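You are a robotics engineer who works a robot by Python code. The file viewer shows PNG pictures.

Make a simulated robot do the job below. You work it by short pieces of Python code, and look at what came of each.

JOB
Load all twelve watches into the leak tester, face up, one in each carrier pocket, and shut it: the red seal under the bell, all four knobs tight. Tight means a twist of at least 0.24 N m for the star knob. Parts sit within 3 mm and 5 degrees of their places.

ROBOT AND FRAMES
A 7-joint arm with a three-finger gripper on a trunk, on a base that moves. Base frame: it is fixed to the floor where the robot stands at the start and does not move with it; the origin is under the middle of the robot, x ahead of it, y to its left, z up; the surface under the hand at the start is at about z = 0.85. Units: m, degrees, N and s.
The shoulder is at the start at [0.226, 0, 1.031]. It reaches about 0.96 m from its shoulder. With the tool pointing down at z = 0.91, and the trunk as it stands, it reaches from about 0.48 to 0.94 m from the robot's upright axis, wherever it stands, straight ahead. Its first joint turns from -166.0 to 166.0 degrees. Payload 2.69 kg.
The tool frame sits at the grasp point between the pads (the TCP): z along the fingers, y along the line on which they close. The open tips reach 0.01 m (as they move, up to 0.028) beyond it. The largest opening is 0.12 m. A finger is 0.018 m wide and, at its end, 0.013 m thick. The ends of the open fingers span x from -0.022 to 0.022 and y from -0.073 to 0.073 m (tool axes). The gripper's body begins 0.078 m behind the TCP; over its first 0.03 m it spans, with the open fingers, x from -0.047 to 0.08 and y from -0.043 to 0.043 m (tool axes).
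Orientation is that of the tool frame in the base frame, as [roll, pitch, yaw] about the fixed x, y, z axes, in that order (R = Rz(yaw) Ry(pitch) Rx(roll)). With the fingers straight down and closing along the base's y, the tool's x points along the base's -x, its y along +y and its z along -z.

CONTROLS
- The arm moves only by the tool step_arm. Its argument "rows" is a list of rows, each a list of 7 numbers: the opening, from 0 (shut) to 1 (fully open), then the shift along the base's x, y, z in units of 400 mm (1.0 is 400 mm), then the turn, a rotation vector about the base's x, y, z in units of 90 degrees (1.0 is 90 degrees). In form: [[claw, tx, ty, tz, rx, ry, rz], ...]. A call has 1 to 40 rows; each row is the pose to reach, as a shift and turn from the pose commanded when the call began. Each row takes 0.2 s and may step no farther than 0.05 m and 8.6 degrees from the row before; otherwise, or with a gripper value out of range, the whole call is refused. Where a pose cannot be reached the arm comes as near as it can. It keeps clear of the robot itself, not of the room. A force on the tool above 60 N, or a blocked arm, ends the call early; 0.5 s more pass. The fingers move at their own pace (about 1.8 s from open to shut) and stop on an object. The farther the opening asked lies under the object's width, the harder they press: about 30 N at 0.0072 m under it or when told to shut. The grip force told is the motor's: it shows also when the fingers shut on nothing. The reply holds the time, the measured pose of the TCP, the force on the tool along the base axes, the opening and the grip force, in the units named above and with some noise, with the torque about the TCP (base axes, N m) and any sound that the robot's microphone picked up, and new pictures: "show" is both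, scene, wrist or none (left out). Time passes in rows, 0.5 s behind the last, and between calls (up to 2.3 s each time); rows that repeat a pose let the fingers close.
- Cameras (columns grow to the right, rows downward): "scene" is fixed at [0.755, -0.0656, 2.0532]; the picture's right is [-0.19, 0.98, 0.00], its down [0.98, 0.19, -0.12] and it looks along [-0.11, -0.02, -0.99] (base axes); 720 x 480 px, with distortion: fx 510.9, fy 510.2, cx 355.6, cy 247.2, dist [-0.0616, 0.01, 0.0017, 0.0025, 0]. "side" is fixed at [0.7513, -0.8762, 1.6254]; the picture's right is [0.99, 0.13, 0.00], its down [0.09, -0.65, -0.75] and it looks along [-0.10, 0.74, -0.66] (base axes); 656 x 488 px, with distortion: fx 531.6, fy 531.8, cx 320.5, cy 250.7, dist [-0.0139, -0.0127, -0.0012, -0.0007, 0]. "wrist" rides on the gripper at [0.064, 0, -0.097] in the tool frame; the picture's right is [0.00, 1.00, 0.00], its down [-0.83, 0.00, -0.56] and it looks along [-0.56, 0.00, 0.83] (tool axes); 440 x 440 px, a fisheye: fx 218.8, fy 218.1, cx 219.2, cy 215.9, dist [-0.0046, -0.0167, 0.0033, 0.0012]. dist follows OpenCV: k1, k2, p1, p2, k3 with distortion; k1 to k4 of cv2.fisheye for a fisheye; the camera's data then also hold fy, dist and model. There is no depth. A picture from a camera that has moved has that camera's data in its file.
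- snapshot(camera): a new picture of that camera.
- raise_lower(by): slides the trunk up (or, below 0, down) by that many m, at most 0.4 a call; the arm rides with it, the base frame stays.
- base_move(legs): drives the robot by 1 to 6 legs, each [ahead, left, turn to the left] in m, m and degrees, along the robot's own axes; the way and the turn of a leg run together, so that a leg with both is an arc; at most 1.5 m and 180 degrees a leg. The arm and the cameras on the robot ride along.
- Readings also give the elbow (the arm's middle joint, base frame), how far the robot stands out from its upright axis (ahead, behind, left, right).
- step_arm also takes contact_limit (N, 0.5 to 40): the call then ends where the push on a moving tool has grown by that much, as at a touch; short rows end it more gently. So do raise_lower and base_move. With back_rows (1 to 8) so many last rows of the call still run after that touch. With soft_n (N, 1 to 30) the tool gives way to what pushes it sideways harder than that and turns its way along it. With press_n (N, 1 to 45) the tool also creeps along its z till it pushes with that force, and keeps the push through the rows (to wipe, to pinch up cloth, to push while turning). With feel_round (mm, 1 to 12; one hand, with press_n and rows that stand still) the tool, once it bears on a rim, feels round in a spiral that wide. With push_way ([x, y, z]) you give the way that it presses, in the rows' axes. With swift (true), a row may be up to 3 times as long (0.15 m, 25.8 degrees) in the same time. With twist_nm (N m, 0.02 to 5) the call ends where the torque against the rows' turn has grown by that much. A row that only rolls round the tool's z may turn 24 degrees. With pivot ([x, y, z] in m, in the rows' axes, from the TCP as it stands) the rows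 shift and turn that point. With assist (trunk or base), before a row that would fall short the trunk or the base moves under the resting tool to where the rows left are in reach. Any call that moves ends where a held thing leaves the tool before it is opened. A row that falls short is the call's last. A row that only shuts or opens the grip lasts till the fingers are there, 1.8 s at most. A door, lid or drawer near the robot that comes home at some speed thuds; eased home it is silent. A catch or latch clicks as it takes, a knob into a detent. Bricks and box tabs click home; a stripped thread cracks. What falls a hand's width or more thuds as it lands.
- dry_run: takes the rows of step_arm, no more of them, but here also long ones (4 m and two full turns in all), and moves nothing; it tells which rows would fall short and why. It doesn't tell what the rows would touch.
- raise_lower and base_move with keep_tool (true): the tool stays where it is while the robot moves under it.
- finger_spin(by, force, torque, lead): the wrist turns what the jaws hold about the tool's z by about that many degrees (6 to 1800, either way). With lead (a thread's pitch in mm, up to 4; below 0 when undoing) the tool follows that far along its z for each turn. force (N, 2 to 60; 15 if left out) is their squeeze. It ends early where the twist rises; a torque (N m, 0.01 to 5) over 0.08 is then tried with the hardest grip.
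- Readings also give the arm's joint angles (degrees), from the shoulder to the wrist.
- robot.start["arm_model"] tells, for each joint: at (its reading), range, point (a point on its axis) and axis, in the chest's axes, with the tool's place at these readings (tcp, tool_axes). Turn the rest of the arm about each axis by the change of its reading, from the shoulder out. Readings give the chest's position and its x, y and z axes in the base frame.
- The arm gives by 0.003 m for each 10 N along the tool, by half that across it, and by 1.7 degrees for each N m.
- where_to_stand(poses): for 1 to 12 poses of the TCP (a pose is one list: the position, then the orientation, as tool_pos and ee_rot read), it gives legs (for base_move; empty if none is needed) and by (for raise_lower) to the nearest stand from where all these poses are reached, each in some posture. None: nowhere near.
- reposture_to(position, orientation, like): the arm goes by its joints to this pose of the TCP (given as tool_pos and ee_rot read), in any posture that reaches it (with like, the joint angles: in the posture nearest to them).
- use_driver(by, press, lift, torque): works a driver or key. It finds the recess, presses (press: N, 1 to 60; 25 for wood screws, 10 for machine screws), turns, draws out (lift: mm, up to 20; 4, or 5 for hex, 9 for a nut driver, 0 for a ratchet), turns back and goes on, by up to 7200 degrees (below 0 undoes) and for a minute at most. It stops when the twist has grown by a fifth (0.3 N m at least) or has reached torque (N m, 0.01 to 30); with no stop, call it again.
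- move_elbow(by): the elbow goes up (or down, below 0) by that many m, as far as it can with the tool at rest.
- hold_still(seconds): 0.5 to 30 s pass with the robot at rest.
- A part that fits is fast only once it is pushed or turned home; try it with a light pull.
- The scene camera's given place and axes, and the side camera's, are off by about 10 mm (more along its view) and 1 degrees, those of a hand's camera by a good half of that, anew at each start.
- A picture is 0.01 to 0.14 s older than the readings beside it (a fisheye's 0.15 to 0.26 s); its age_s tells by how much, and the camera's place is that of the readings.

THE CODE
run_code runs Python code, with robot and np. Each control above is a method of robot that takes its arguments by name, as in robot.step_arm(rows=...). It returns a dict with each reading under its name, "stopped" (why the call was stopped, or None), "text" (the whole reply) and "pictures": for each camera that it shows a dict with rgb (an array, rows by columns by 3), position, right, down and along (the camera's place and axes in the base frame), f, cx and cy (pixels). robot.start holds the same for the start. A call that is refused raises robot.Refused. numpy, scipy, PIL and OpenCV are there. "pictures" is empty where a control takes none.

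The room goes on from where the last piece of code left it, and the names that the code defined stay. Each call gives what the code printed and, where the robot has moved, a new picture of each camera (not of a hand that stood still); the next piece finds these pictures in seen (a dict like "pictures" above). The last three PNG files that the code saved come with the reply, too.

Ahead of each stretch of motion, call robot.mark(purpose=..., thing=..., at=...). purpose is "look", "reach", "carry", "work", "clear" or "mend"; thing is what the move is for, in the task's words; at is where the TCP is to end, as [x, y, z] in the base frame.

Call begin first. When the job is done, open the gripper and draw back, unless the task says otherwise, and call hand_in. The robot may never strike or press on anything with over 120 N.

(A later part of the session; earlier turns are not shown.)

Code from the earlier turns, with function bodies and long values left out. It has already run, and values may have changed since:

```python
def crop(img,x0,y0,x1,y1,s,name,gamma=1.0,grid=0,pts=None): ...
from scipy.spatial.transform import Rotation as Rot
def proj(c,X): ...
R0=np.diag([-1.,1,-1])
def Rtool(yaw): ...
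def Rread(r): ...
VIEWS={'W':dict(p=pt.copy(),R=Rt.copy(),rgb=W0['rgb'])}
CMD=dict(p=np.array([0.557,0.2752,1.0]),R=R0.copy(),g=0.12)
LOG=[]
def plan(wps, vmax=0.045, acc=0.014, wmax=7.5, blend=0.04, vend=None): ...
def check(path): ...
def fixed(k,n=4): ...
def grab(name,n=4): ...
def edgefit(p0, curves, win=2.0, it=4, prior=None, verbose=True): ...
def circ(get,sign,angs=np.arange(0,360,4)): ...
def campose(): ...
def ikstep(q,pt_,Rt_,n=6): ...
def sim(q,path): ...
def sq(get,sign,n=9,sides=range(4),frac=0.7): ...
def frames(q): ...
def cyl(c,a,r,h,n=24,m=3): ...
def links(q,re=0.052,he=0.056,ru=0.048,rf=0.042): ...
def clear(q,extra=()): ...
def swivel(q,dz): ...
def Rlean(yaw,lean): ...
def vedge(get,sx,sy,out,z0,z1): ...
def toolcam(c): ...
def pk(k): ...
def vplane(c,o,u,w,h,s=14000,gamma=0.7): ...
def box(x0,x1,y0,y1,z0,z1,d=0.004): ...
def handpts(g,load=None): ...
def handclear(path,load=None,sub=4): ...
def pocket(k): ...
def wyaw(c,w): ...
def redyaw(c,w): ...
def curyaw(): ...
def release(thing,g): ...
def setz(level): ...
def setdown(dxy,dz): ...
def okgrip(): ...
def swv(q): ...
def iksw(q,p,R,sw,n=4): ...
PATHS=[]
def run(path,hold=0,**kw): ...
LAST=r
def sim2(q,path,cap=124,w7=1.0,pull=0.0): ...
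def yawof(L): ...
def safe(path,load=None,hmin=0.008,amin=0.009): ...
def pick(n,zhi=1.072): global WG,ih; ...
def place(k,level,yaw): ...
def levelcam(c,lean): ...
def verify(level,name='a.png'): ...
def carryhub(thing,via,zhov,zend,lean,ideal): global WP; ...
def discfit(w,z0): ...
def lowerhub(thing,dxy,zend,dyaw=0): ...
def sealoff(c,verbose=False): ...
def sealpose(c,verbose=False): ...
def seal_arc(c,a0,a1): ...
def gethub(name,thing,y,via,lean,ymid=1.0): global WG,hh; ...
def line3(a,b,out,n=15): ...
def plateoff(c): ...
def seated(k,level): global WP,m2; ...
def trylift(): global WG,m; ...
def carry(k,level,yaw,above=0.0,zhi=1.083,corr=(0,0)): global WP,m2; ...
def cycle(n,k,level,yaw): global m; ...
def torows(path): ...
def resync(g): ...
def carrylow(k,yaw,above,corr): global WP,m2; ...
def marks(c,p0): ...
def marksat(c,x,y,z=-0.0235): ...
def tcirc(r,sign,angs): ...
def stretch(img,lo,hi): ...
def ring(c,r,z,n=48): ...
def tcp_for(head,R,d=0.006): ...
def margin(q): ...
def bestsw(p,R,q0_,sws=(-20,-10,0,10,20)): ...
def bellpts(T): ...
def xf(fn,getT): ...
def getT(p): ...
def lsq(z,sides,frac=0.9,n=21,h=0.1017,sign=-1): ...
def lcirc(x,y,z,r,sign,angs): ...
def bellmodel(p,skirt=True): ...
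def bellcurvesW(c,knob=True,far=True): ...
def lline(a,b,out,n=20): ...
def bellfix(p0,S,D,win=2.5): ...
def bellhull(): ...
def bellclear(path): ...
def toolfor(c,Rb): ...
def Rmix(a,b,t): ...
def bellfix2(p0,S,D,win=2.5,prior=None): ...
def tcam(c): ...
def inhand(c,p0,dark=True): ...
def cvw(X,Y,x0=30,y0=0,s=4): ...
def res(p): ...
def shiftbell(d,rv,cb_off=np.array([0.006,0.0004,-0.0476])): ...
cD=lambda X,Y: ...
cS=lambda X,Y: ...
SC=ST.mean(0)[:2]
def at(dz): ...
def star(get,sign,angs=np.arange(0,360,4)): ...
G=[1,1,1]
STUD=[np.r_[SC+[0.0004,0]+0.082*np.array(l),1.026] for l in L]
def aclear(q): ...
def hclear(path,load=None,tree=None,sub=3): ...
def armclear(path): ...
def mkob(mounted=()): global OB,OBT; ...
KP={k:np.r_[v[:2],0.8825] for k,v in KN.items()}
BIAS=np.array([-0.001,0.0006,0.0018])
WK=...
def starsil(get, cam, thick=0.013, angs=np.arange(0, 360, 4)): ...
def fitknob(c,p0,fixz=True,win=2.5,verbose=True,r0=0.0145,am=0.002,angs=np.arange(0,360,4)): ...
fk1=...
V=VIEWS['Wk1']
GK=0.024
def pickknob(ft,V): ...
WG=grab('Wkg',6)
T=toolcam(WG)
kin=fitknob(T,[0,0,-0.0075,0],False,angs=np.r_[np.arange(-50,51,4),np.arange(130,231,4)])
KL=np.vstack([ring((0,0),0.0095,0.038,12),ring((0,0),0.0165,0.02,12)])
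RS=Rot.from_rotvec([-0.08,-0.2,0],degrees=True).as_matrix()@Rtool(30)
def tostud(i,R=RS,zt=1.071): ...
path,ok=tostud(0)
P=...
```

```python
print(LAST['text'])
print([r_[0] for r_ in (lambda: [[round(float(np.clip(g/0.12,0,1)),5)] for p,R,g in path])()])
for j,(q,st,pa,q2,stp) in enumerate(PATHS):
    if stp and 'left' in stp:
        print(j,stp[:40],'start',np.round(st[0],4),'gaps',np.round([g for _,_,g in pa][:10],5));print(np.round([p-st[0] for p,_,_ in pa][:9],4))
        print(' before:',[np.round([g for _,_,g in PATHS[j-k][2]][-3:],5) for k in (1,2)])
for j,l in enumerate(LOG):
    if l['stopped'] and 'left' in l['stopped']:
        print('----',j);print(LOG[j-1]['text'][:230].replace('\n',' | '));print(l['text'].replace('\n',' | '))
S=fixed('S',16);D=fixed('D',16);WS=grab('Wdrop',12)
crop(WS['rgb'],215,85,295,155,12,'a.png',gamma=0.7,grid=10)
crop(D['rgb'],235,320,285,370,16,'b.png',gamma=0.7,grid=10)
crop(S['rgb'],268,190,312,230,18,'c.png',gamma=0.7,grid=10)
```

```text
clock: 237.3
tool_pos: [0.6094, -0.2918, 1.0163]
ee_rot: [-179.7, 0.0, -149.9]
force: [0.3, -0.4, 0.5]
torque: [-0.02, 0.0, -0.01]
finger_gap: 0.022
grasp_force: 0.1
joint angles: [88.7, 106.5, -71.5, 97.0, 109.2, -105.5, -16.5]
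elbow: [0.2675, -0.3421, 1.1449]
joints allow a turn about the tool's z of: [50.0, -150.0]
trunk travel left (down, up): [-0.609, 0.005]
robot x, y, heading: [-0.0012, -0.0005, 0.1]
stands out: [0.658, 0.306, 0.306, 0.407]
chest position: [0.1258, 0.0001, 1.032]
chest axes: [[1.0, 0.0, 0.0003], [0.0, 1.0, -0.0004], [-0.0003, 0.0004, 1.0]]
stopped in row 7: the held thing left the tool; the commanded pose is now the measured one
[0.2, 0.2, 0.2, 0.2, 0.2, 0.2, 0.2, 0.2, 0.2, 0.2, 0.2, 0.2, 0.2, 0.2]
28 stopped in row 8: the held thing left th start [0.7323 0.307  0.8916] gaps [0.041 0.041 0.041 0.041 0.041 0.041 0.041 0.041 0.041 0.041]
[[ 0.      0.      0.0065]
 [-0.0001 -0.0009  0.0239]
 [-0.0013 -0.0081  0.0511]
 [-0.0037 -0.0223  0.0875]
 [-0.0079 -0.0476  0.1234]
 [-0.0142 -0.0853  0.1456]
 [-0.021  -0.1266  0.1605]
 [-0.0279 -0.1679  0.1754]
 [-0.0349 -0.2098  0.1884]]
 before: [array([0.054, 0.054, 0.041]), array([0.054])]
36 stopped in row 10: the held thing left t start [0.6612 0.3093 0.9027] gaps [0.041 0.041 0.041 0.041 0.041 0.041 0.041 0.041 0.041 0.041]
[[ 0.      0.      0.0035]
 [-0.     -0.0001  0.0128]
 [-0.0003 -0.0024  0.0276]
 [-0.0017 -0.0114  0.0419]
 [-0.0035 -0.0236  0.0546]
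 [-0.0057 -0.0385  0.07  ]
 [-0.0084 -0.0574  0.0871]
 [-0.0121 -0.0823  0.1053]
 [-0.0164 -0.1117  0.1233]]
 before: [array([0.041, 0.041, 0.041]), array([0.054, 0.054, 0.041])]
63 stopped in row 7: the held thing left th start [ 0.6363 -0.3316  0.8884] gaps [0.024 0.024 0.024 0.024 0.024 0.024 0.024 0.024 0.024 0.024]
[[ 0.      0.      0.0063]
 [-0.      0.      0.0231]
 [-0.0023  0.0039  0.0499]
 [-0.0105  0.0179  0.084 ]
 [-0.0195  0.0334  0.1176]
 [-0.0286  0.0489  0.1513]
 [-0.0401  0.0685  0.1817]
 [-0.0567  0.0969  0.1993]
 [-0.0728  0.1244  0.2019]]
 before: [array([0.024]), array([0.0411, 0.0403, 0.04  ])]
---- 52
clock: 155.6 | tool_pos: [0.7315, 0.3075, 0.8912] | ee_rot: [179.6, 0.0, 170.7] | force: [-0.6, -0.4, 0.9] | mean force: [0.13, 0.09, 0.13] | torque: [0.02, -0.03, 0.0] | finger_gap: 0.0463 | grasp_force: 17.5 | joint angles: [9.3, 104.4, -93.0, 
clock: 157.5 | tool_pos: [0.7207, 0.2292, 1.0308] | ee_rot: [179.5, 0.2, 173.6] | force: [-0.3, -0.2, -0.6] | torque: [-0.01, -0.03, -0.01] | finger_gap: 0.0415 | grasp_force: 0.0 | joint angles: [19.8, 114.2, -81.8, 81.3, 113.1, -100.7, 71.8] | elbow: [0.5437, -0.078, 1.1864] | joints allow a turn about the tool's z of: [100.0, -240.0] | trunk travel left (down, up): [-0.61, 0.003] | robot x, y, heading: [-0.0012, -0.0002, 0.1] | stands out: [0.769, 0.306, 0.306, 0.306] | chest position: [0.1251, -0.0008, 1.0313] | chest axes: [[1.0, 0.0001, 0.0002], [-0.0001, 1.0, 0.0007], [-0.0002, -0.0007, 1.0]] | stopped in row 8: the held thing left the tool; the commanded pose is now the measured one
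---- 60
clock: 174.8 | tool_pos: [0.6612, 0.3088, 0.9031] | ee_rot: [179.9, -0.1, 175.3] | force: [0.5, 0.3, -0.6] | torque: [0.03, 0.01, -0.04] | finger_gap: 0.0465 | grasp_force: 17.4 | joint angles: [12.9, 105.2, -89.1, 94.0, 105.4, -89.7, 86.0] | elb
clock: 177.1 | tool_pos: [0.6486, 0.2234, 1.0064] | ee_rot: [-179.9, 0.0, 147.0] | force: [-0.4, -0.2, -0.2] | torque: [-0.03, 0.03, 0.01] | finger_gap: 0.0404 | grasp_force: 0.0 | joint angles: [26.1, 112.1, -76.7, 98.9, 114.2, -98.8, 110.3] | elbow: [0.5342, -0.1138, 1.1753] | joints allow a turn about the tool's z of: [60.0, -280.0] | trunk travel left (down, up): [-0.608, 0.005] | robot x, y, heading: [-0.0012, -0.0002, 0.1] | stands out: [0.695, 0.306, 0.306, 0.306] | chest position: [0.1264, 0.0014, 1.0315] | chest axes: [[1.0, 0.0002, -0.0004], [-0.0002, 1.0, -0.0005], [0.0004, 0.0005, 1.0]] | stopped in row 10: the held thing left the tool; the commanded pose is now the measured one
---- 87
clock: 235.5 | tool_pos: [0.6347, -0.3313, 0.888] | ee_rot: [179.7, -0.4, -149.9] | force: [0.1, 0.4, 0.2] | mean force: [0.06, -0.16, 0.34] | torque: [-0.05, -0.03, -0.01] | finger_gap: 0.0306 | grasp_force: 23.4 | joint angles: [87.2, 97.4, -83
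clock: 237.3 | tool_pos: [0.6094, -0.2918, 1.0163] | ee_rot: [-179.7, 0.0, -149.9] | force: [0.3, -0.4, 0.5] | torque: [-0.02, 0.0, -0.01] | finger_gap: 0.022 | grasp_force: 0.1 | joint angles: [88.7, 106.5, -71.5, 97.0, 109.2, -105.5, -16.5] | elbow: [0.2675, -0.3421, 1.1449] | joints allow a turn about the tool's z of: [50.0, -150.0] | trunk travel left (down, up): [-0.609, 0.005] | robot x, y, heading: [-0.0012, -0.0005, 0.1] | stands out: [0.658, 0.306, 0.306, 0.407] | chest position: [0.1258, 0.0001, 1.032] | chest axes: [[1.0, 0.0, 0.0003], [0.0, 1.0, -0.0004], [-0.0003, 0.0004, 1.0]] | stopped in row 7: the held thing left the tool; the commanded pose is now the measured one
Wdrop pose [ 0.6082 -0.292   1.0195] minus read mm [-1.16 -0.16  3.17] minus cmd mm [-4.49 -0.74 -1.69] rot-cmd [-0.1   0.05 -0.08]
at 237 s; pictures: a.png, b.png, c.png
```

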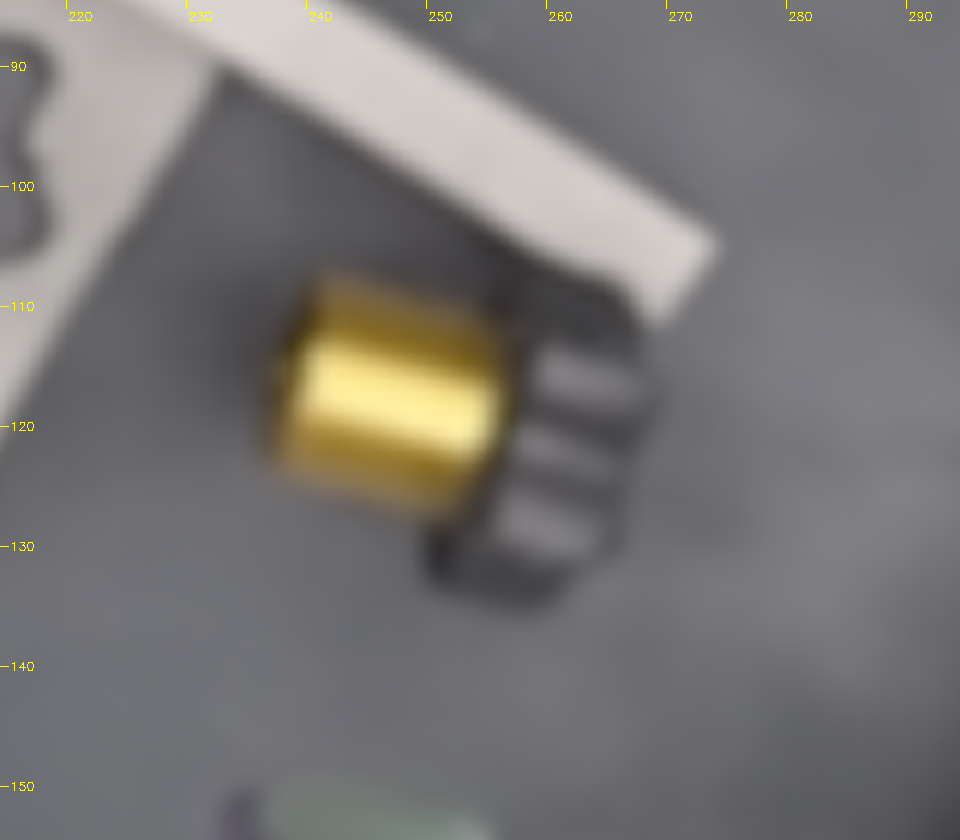

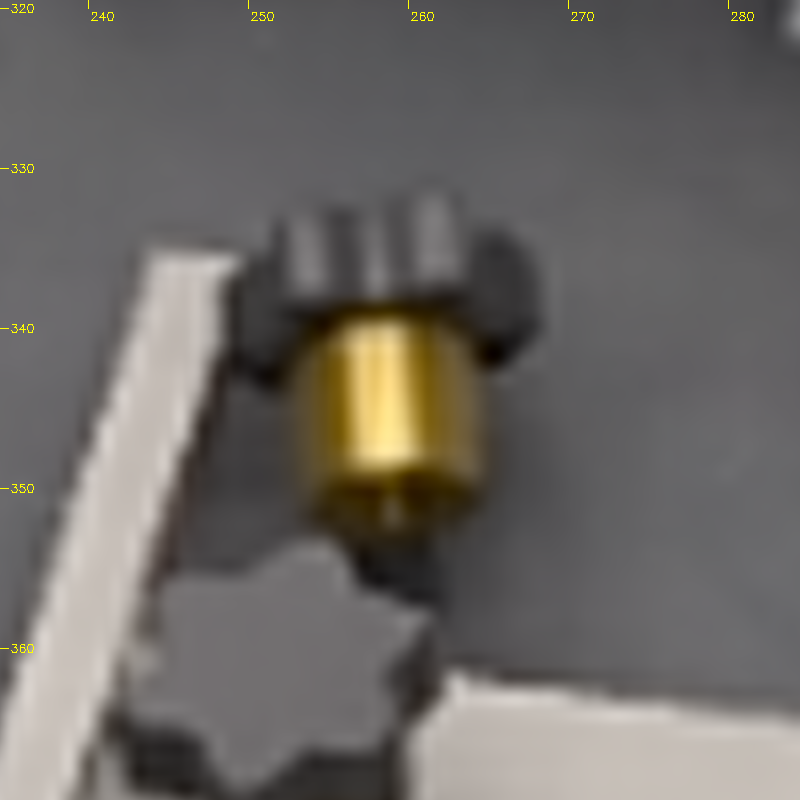

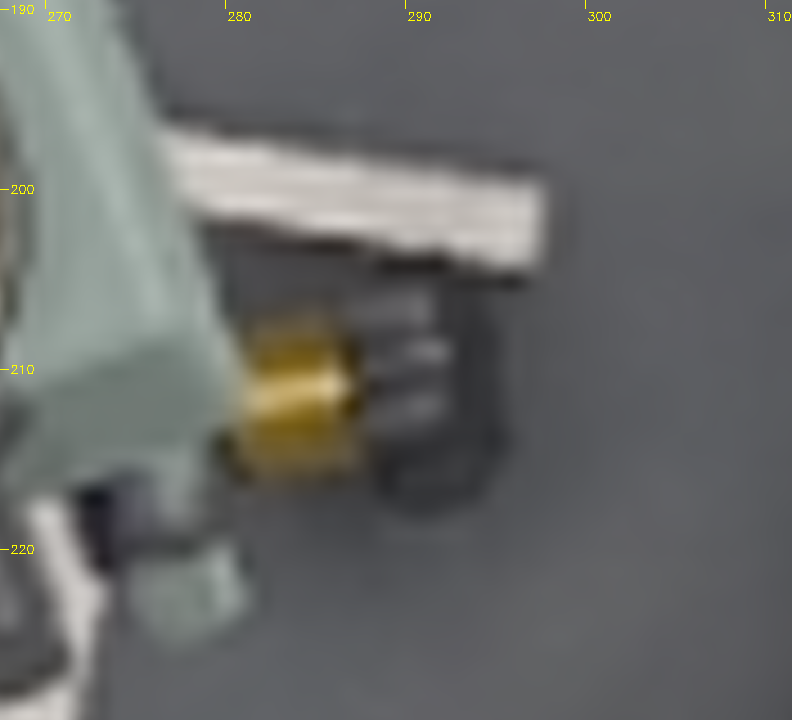

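```python
CMD['p']=np.array(LAST['tool_pos'])*0.5+0.5*(campose()[0]-BIAS+[0,0,-0.001]);CMD['R']=Rot.from_matrix([campose()[1],Rread(LAST)]).mean().as_matrix();CMD['g']=0.024
print(CMD['p'],Rot.from_matrix(CMD['R']@RS.T).as_rotvec(degrees=True))
def toknob(k,R=RS,via=()):
    hv=KP[k]+[0,-0.001,0.04]-BIAS
    path=plan(list(via)+[(hv+[0,0,0.03],R,0.044,0.03),(hv,R,0.044)],vend=0.008)
    hc=hclear(path);print(hc,armclear(path));return path,check(path) and hc[2:].min()>0.012
def lookknob(k,name='a.png'):
    global WK,V,fk1
    WK=grab('Wk',6);V=VIEWS['Wk'];fk1=fitknob(WK,np.r_[KP[k],np.radians(30)],True);print(k,np.round((fk1[:3]-KP[k])*1000,1),np.degrees(fk1[3]),'in tool',V['R'].T@(fk1[:3]-V['p']))
    crop(WK['rgb'],120,60,320,250,4,name,gamma=0.7,pts=proj(WK,np.vstack([star(lambda p:(p[0],p[1],p[2]-dz,0.0145,0.002,p[3]),1)(fk1)[0] for dz in (0,0.013)])))
path,ok=toknob('k+-')
if ok:
    robot.mark(purpose='reach',thing='star knob',at=list(KP['k+-']+[0,0,0.0075]))
    run(path,hold=1);lookknob('k+-')
```

```text
[ 0.6093 -0.2922  1.0165] [-0.1207  0.0963  0.009 ]
[0.076 0.085 0.105 0.13  0.152 0.166 0.17  0.171] (np.float64(0.202), np.float64(9.8), array([ 87.,  99., -81.,  84.,  98., -99., -31.]))
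8 every row is in reach
t=239.7 pos [0.6359, -0.3935, 0.9216] rot [180.0, 0.2, -149.9] F [-0.4, 0.3, -0.3] T [0.04, -0.01, -0.02] gap 0.0436 gf 0.0 elbow [0.2815, -0.3523, 1.0952] q [86.6, 98.7, -81.4, 84.1, 98.0, -99.2, -31.3] chest [0.1264, 0.0005, 1.0344]  
   | joints allow a turn about the tool's z of: [200.0, -140.0]
   pose [ 0.6351 -0.3929  0.9223] minus cmd mm [-0.9  0.8  1.6] deg [ 0.2  -0.01  0.14] rows 9
   swivel -0.5 clear 0.214
Wk pose [ 0.6351 -0.3929  0.9223] minus read mm [-0.83  0.58  0.68] minus cmd mm [-0.87  0.8   1.58] rot-cmd [ 0.2  -0.01  0.14]
[ 0.6338 -0.3921  0.8825  0.5193] n [48, 21] mad px [0.29, 0.35]
k+- [-1.2  0.   0. ] 29.75189744655956 in tool [0.0009 0.0014 0.0397]
at 240 s; pictures: scene, wrist, side, a.png
```

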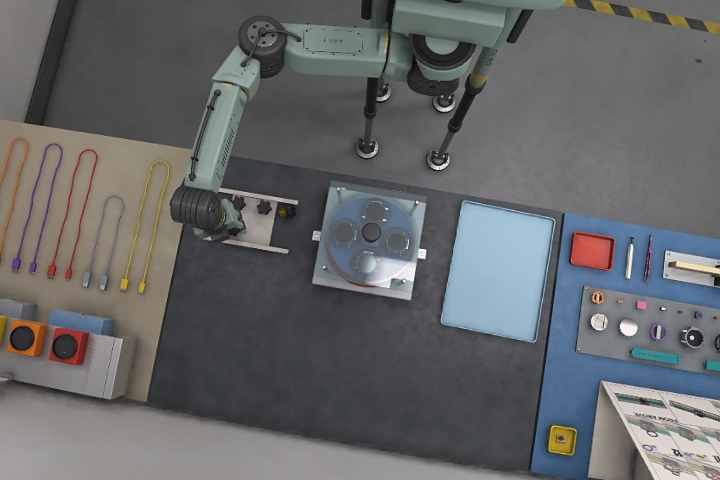

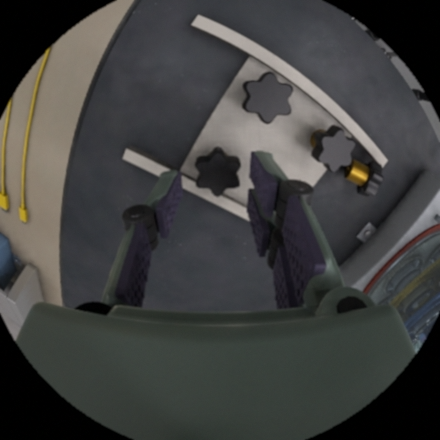

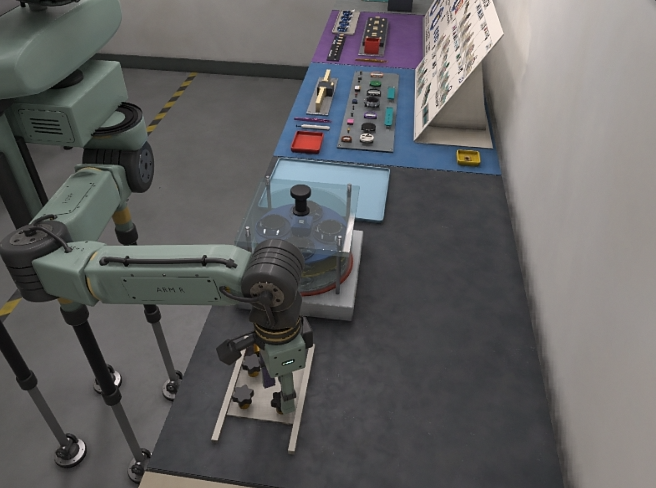

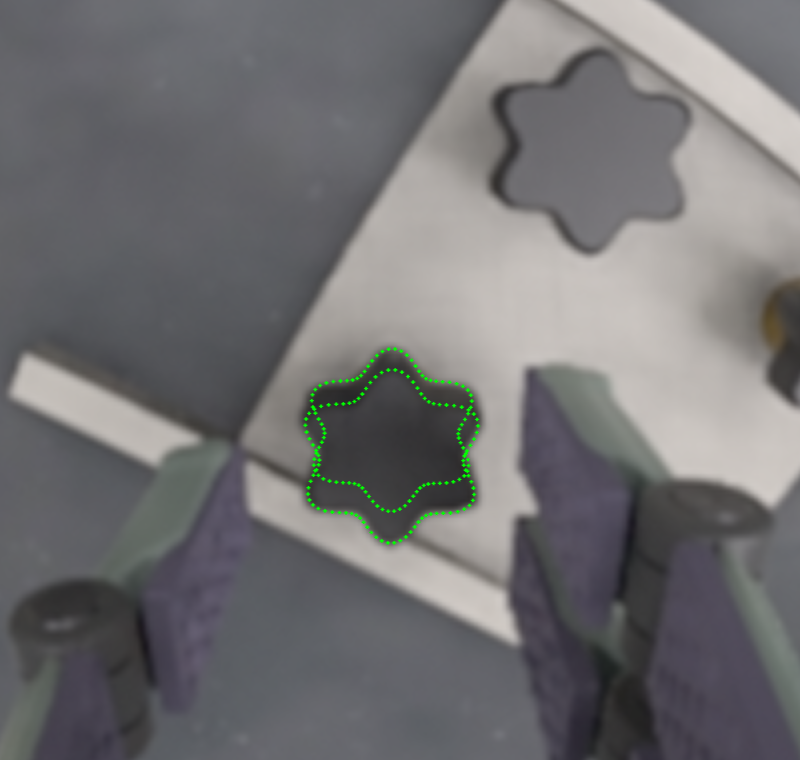

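```python
GK=0.018
def inhandknob(name='a.png'):
    global kin,WG
    WG=grab('Wkg',6);T=toolcam(WG)
    kin=fitknob(T,[0,0,-0.0075,0],False,angs=np.r_[np.arange(-50,51,4),np.arange(130,231,4)]);print('in hand',np.round(kin[:3]*1000,1),round(np.degrees(kin[3]),1))
    crop(WG['rgb'],150,130,290,260,5,name,gamma=0.7,pts=proj(T,np.vstack([star(lambda p:(p[0],p[1],p[2]-dz,0.0145,0.002,p[3]),1)(kin)[0] for dz in (0,0.013)])))
pickknob(fk1,V);inhandknob(None)
robot.mark(purpose='carry',thing='star knob',at=list(np.r_[STUD[0][:2],1.062]))
r=run(plan([(CMD['p']+[0,0,0.02],None,None)],acc=0.003,vend=0.006),hold=1)
inhandknob()
```

```text
t=241.1 pos [0.6363, -0.3936, 0.8905] rot [180.0, 0.1, -149.9] F [0.7, 0.1, 0.0] T [0.03, -0.01, 0.02] gap 0.0406 gf 0.1 elbow [0.2783, -0.3553, 1.0755] q [87.1, 95.9, -82.9, 85.7, 95.4, -97.3, -30.8] chest [0.1264, 0.0005, 1.0344]  
   | joints allow a turn about the tool's z of: [200.0, -140.0]
   pose [ 0.6351 -0.3947  0.8914] minus cmd mm [ 0.4 -1.7  3. ] deg [0.17 0.1  0.06] rows 5
   swivel -1.2 clear 0.203
t=242.1 pos [0.6363, -0.3936, 0.8905] rot [180.0, 0.1, -149.9] F [0.2, -0.2, 0.1] T [0.01, 0.03, 0.0] gap 0.0309 gf 29.8 elbow [0.2783, -0.3553, 1.0755] q [87.1, 95.9, -82.9, 85.7, 95.4, -97.3, -30.8] chest [0.1264, 0.0005, 1.0344]  
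   | mean force: [0.06, 0.07, -0.05]
   | joints allow a turn about the tool's z of: [200.0, -140.0]
   pose [ 0.6351 -0.3946  0.8915] minus cmd mm [ 0.4 -1.6  3. ] deg [0.17 0.1  0.06] rows 2
   swivel -1.2 clear 0.203
Wkg pose [ 0.6351 -0.3946  0.8915] minus read mm [-1.17 -1.04  0.95] minus cmd mm [ 0.43 -1.58  3.  ] rot-cmd [0.17 0.1  0.06]
[ 0.0005 -0.0004 -0.0082 -0.002 ] n [26, 22] mad px [0.17, 0.41]
in hand [ 0.5 -0.4 -8.2] -0.1
t=243.6 pos [0.6355, -0.3945, 0.9088] rot [180.0, 0.1, -149.9] F [0.5, -0.5, -0.3] T [-0.01, 0.01, -0.02] gap 0.0309 gf 29.8 elbow [0.2796, -0.3551, 1.0893] q [86.9, 97.8, -82.1, 84.9, 97.2, -98.3, -31.0] chest [0.1264, 0.0005, 1.0344]  
   | joints allow a turn about the tool's z of: [200.0, -140.0]
   pose [ 0.6357 -0.3938  0.9113] minus cmd mm [ 1.  -0.7  2.9] deg [ 0.09 -0.01  0.09] rows 6
   swivel -0.5 clear 0.209
Wkg pose [ 0.6357 -0.3938  0.9113] minus read mm [0.18 0.75 2.5 ] minus cmd mm [ 0.98 -0.69  2.85] rot-cmd [ 0.09 -0.01  0.09]
[ 0.0009 -0.0001 -0.0091 -0.0286] n [17, 17] mad px [0.09, 0.48]
in hand [ 0.9 -0.1 -9.1] -1.6
at 244 s; pictures: scene, wrist, side, a.png
```

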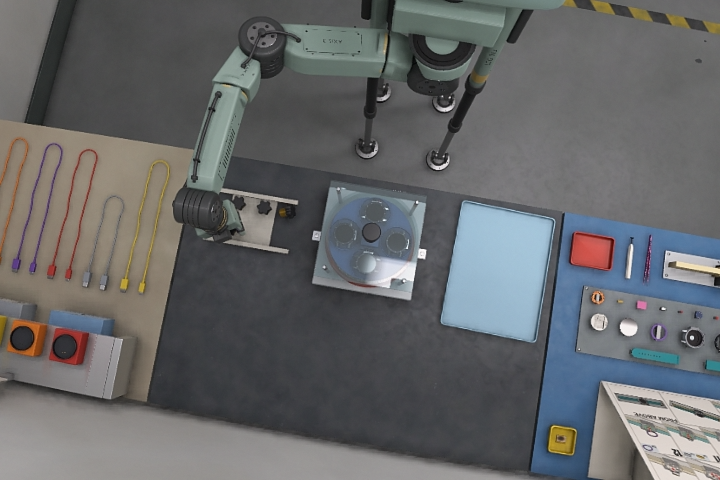

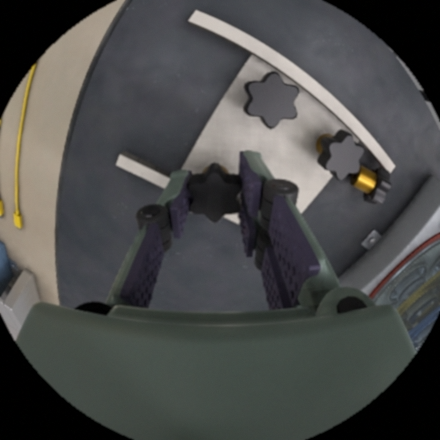

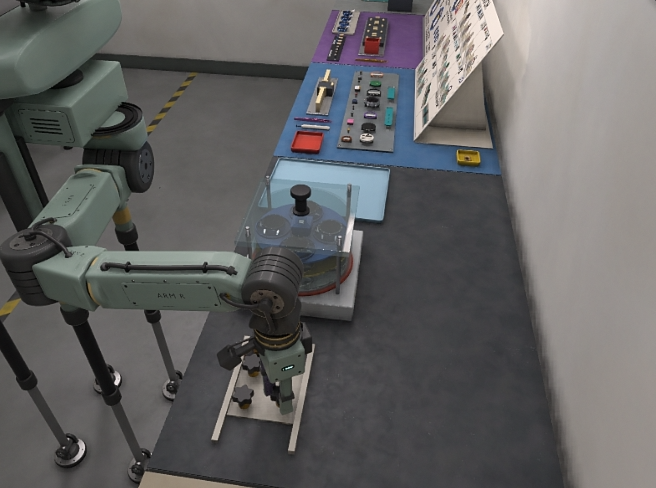

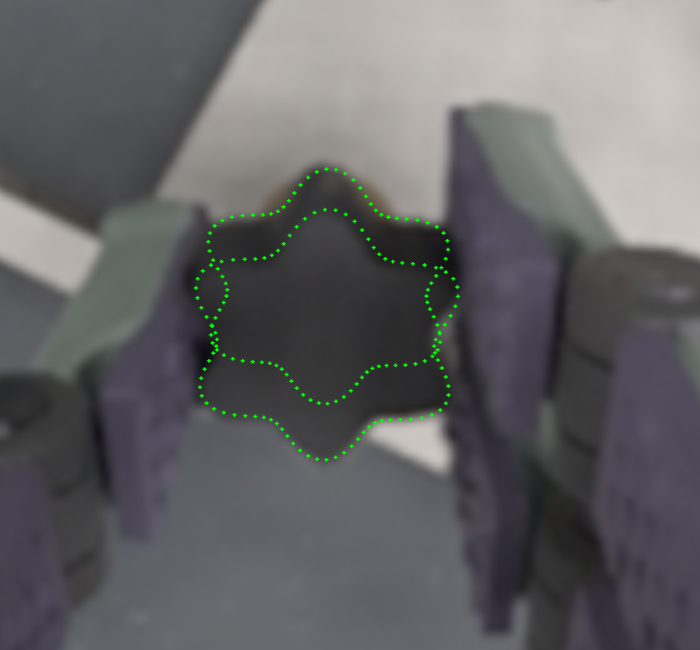

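```python
RS=Rot.from_rotvec([-0.08,-0.05,0],degrees=True).as_matrix()@Rtool(30)
BIAS=np.array([-0.0006,0.0003,0.002])
KL=np.vstack([ring((0,0),0.0095,0.039,12),ring((0,0),0.0165,0.021,12)])
def tostud(i,R=RS,zt=1.073,via=None):
    p=CMD['p'].copy();hv=np.r_[STUD[i][:2],zt]-BIAS;tgt=hv[:2] if via is None else np.array(via);d=tgt-p[:2]
    t=max(0.15,((SC[1]-0.1017-0.075)-p[1])/d[1])
    w=[(p+[0,0,0.03],None,None,0.02),(np.r_[p[:2]+t*d,zt+0.016],R,None,0.06)]+([] if via is None else [(np.r_[via,zt+0.016],R,None,0.06)])+[(hv+[0,0,0.014],R,None,0.016),(hv,R,None)]
    path=plan(w,vmax=0.03,acc=0.006,vend=0.005)
    hc=hclear(path,KL);print(hc,armclear(path));return path,(check(path) and hc[:-4].min()>0.012 and hc.min()>0.004)
path,ok=tostud(1)
if ok:
    robot.mark(purpose='carry',thing='star knob',at=list(np.r_[STUD[1][:2],1.062]))
    run(path,hold=2)
    WS=grab('Ws1',8);S=fixed('S',8);D=fixed('D',12)
    P=np.vstack([ring(s,0.004,1.026,8) for s in STUD]+[bellmodel(np.r_[SC,1.0105,0,0,0],False)])
    crop(WS['rgb'],0,0,440,330,3,'a.png',pts=proj(WS,P))
    crop(D['rgb'],295,175,385,275,10,'b.png',gamma=0.8)
```

```text
[0.17  0.17  0.167 0.157 0.142 0.122 0.102 0.086 0.078 0.064 0.053 0.037 0.028 0.021 0.017 0.01  0.008] (np.float64(0.172), np.float64(5.4), array([  68.,  114.,  -72.,   88.,  115., -107.,   -2.]))
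17 every row is in reach
t=247.4 pos [0.696, -0.1533, 1.0707] rot [180.0, 0.1, -149.9] F [0.1, -0.3, -0.5] T [0.01, -0.04, -0.03] gap 0.0309 gf 30.0 elbow [0.379, -0.287, 1.1913] q [67.8, 114.8, -72.7, 88.3, 115.4, -106.2, -2.1] chest [0.1263, -0.0009, 1.0296]  
   | mean force: [0.63, -0.14, -0.56]
   | joints allow a turn about the tool's z of: [50.0, -170.0]
   pose [ 0.6957 -0.1529  1.0719] minus cmd mm [ 0.2 -0.   0.9] deg [ 0.22 -0.08 -0.01] rows 19
   swivel 6.5 clear 0.191
Ws1 pose [ 0.6957 -0.1529  1.0719] minus read mm [-0.28  0.38  1.21] minus cmd mm [ 0.16 -0.05  0.91] rot-cmd [ 0.22 -0.08 -0.01]
at 247 s; pictures: scene, wrist, side, a.png, b.png
```

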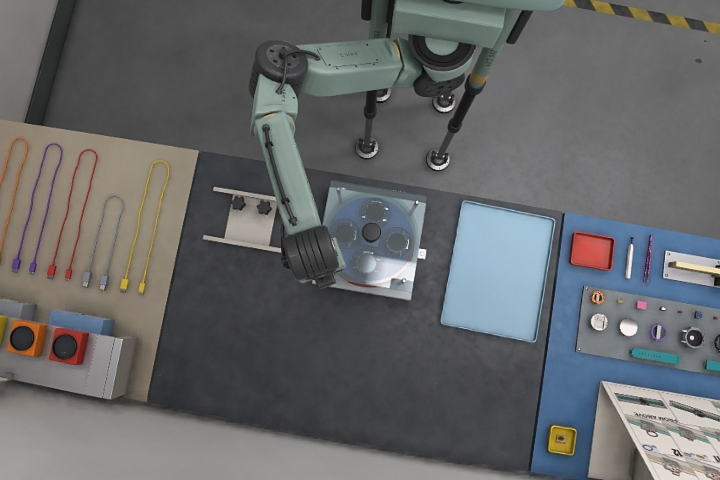

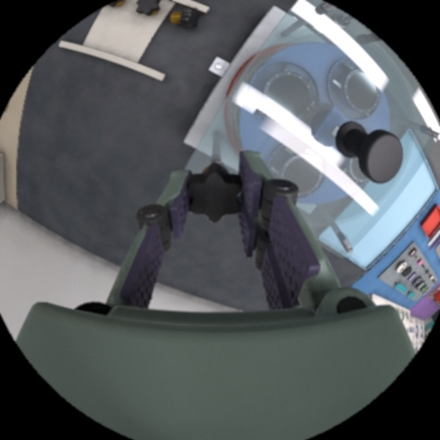

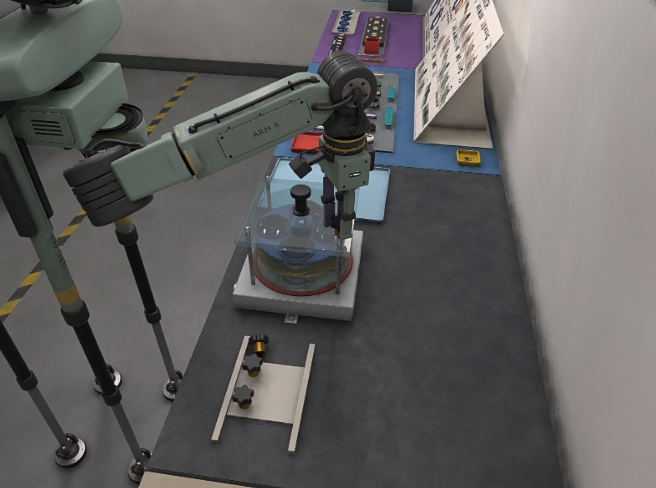

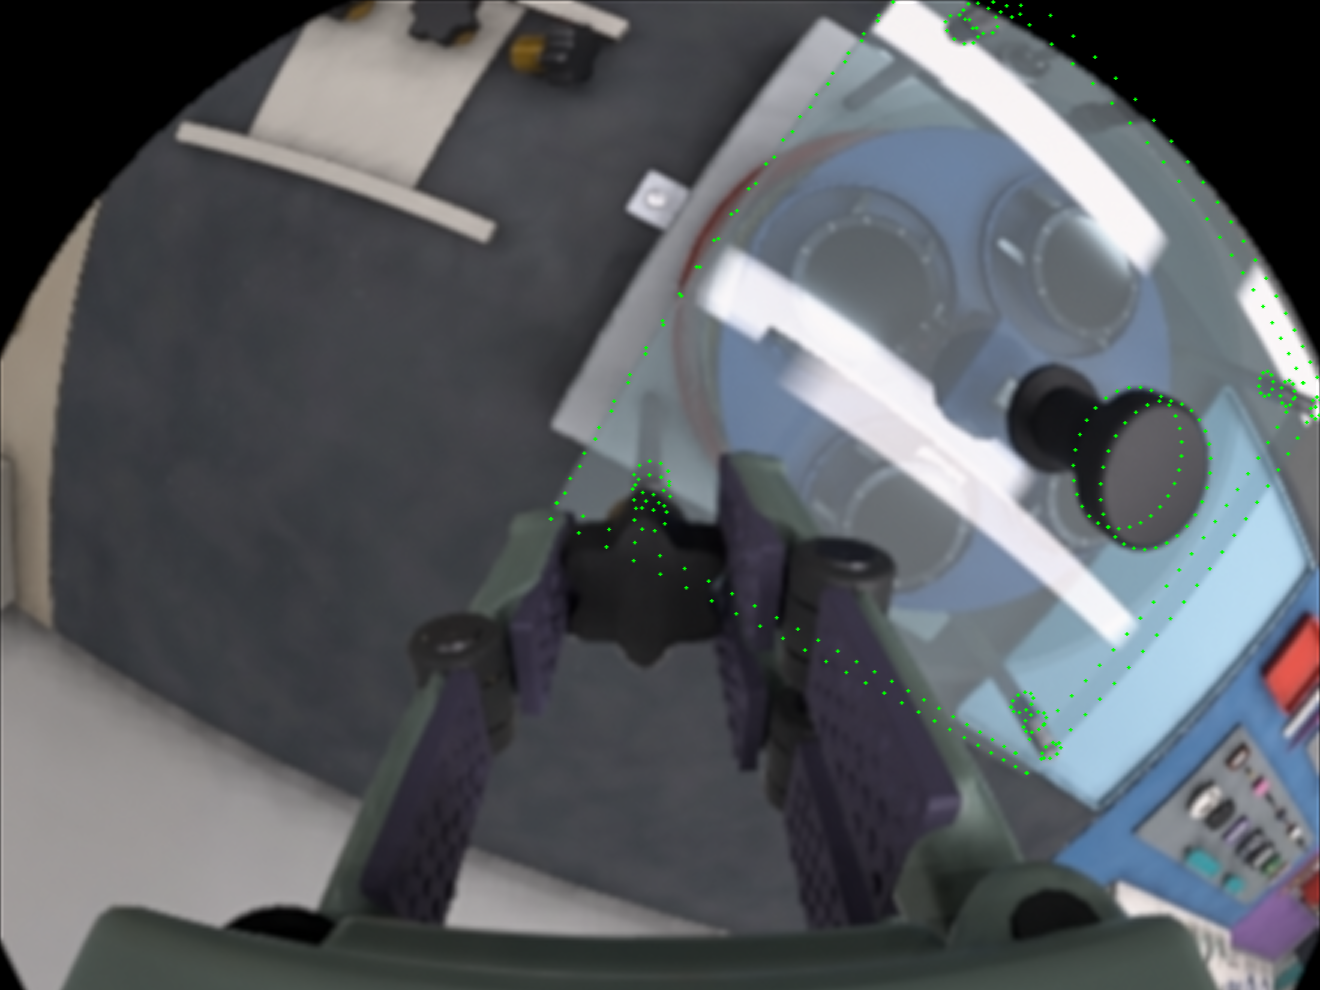

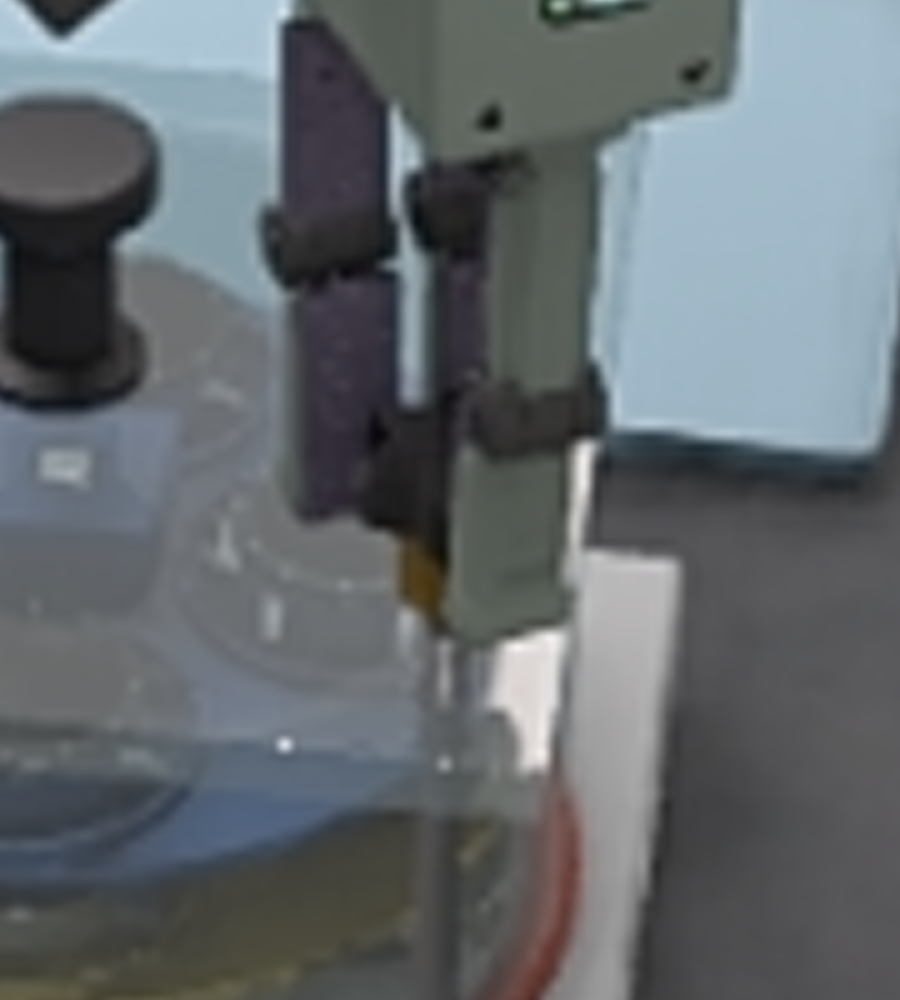

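```python
S0=fixed('S',8)
# bell pose as it now sits, from the fixed cameras
D0=D
bkf=edgefit([SC[0],SC[1],1.0605,0.018],[(S0,circ(lambda p:p,1,np.arange(110,290,6)),G,'grad'),(D0,circ(lambda p:p,1,np.arange(10,170,6)),G,'grad'),(D0,circ(lambda p:p,-1,np.arange(220,340,6)),G,'grad')],win=2)
def testeroff(c,i,show='a.png'):
    a0=np.degrees(np.arctan2(*(bkf[:2]-c['position'][:2])[::-1]))
    cs=[(c,circ(lambda p:(bkf[0]+p[0],bkf[1]+p[1],bkf[2]-0.0005+p[2],0.018),1,a0+np.arange(-80,81,5)),G,'grad'),
        (c,circ(lambda p:(bkf[0]+p[0],bkf[1]+p[1],bkf[2]-0.0005+p[2],0.0172),-1,a0+np.arange(130,231,5)),G,'grad'),
        (c,circ(lambda p:(bkf[0]+p[0],bkf[1]+p[1],1.0105+p[2],0.015),1,a0+np.arange(100,261,6)),G,'grad')]
    f=edgefit([0,0,0],cs,win=3,prior=lambda q:[q[2]*300]);return f
f=testeroff(WS,1);print('tester seen - model',np.round(f*1000,1))
V=VIEWS['Ws1'];T=toolcam(WS)
kin=fitknob(T,[0,0,-0.0085,0],True,angs=np.r_[np.arange(-50,51,4),np.arange(130,231,4)]);print('in hand',np.round(kin[:3]*1000,1))
kb=V['p']+V['R']@R0.T@(kin[:3]-[0,0,0.0305]);print('knob bottom',kb,'minus stud',np.round((kb-STUD[1]-f)*1000,1))
P=np.vstack([ring(STUD[1]+f,0.004,z+f[2],10) for z in (0.888,0.94,0.98,1.0105,1.026)]+[ring(bkf[:3]+f,0.018,bkf[2]+f[2],40),ring(bkf[:3]+f,0.015,1.0105+f[2],40)]+[ring(STUD[2]+f,0.004,z+f[2],10) for z in (0.888,1.0105,1.026)])
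crop(WS['rgb'],170,100,420,270,6,'a.png',gamma=0.8,pts=proj(WS,P))
P=np.vstack([ring(STUD[1],0.004,z,10) for z in (0.98,1.0105,1.026)]+[ring(kb-f,0.0095,kb[2]-f[2]+dz,24) for dz in (0,0.017)])
crop(D['rgb'],320,205,360,260,18,'b.png',gamma=0.8,pts=proj(D,P))
```

```text
[ 0.6121 -0.0708  1.06    0.0182] n [30, 27, 20] mad px [0.16, 0.19, 0.12]
[ 0.0011 -0.0007  0.0017] n [33, 21, 27] mad px [0.1, 0.5, 0.3]
tester seen - model [ 1.1 -0.7  1.7]
[ 0.0007  0.0001 -0.0085 -0.0301] n [26, 19] mad px [0.26, 0.49]
in hand [ 0.7  0.1 -8.5]
knob bottom [ 0.6963 -0.1524  1.0329] minus stud [0.3 0.9 5.2]
at 247 s; pictures: a.png, b.png
```

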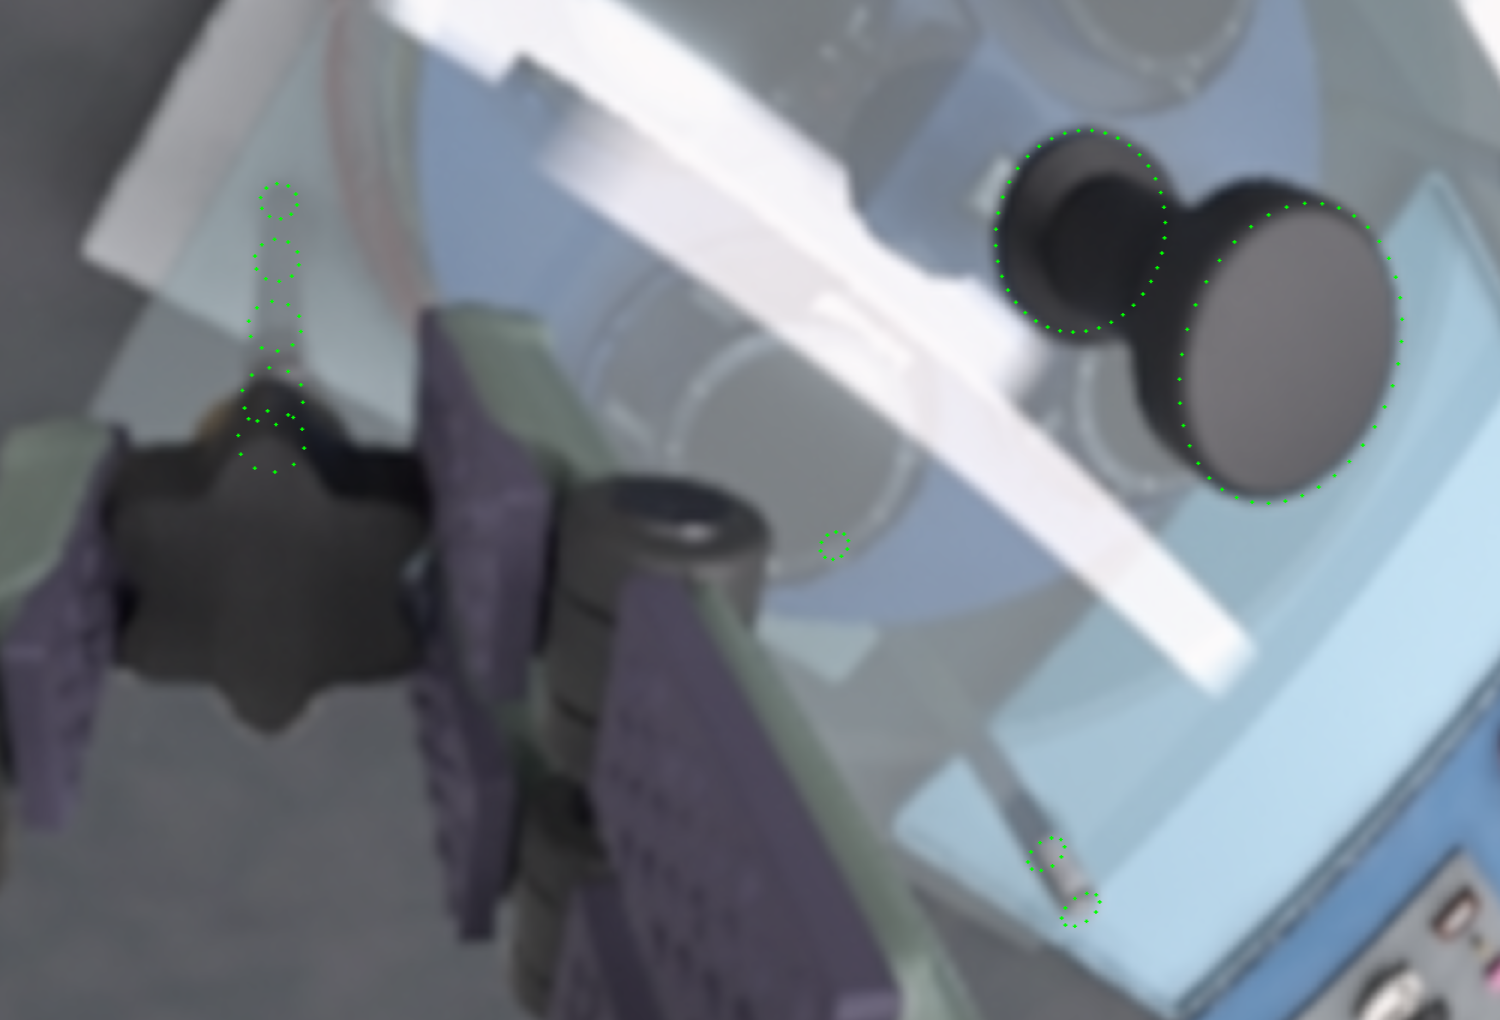

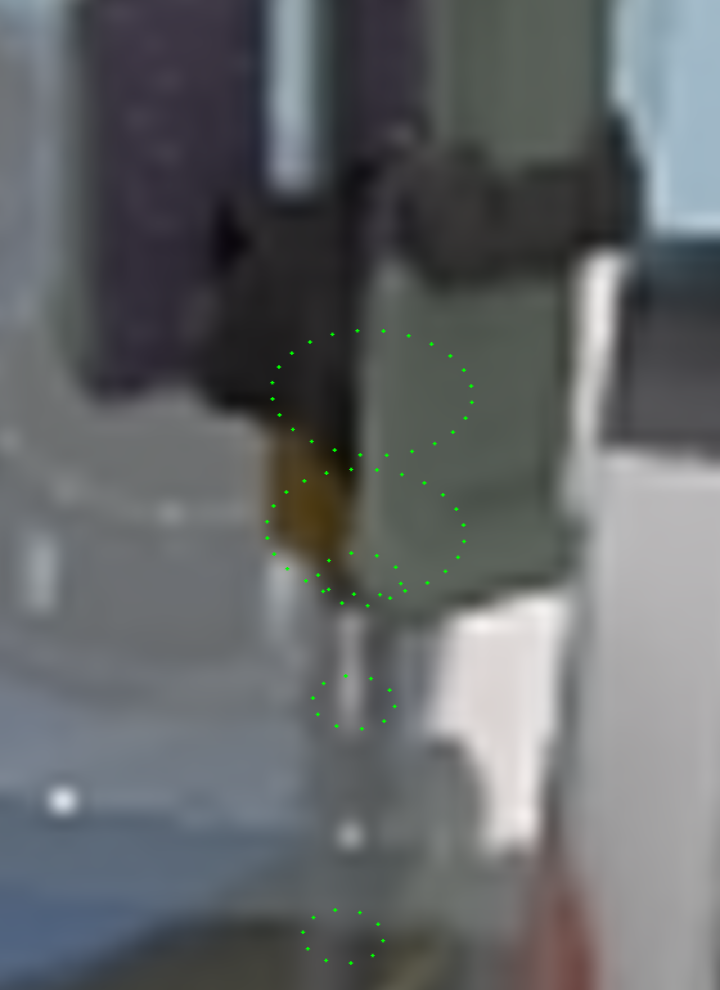

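```python
p=CMD['p']+[-0.0004,-0.0006,0];Z0=p[2];kb0=kb[2]-f[2]*0.5
robot.mark(purpose='carry',thing='star knob',at=list(p-[0,0,0.012]))
r=run([(p-[0,0,d],CMD['R'],GK) for d in np.r_[0.001,0.003,np.arange(0.0045,0.0215,0.0015)]],contact_limit=5)
print(r['text'].split('\n')[-1]);pc,_=campose();print('went down',V['p'][2]-pc[2],'knob bottom',kb0-(V['p'][2]-pc[2]))
D=fixed('D',12);W2=grab('Ws1b',6)
crop(D['rgb'],320,205,360,260,14,'b.png',gamma=0.8)
crop(W2['rgb'],150,110,290,250,6,'a.png',gamma=0.8)
```

```text
t=251.0 pos [0.6954, -0.1536, 1.053] rot [180.0, 0.1, -149.9] F [-0.3, 0.6, 0.6] T [0.01, 0.01, 0.01] gap 0.0309 gf 30.0 elbow [0.3782, -0.2913, 1.1818] q [68.3, 113.0, -73.3, 90.6, 114.1, -105.0, -1.2] chest [0.1263, -0.0009, 1.0295] STOP stopped in row 14: the force on the tool changed by as much as was asked; the commanded pose now lies on the row's line, as far along as the tool got
   | joints allow a turn about the tool's z of: [60.0, -170.0]
   | stopped in row 14: the force on the tool changed by as much as was asked; the commanded pose now lies on the row's line, as far along as the tool got
   pose [ 0.6955 -0.1537  1.0536] minus cmd mm [ 0.4 -0.2  0. ] deg [ 0.17 -0.14  0.12] rows 14
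   swivel 5.9 clear 0.188
stopped in row 14: the force on the tool changed by as much as was asked; the commanded pose now lies on the row's line, as far along as the tool got
went down 0.018274607748854033 knob bottom 1.013797039761878
Ws1b pose [ 0.6955 -0.1537  1.0536] minus read mm [ 0.14 -0.08  0.64] minus cmd mm [ 0.38 -0.21  0.04] rot-cmd [ 0.17 -0.14  0.12]
at 251 s; pictures: scene, wrist, side, b.png, a.png
```

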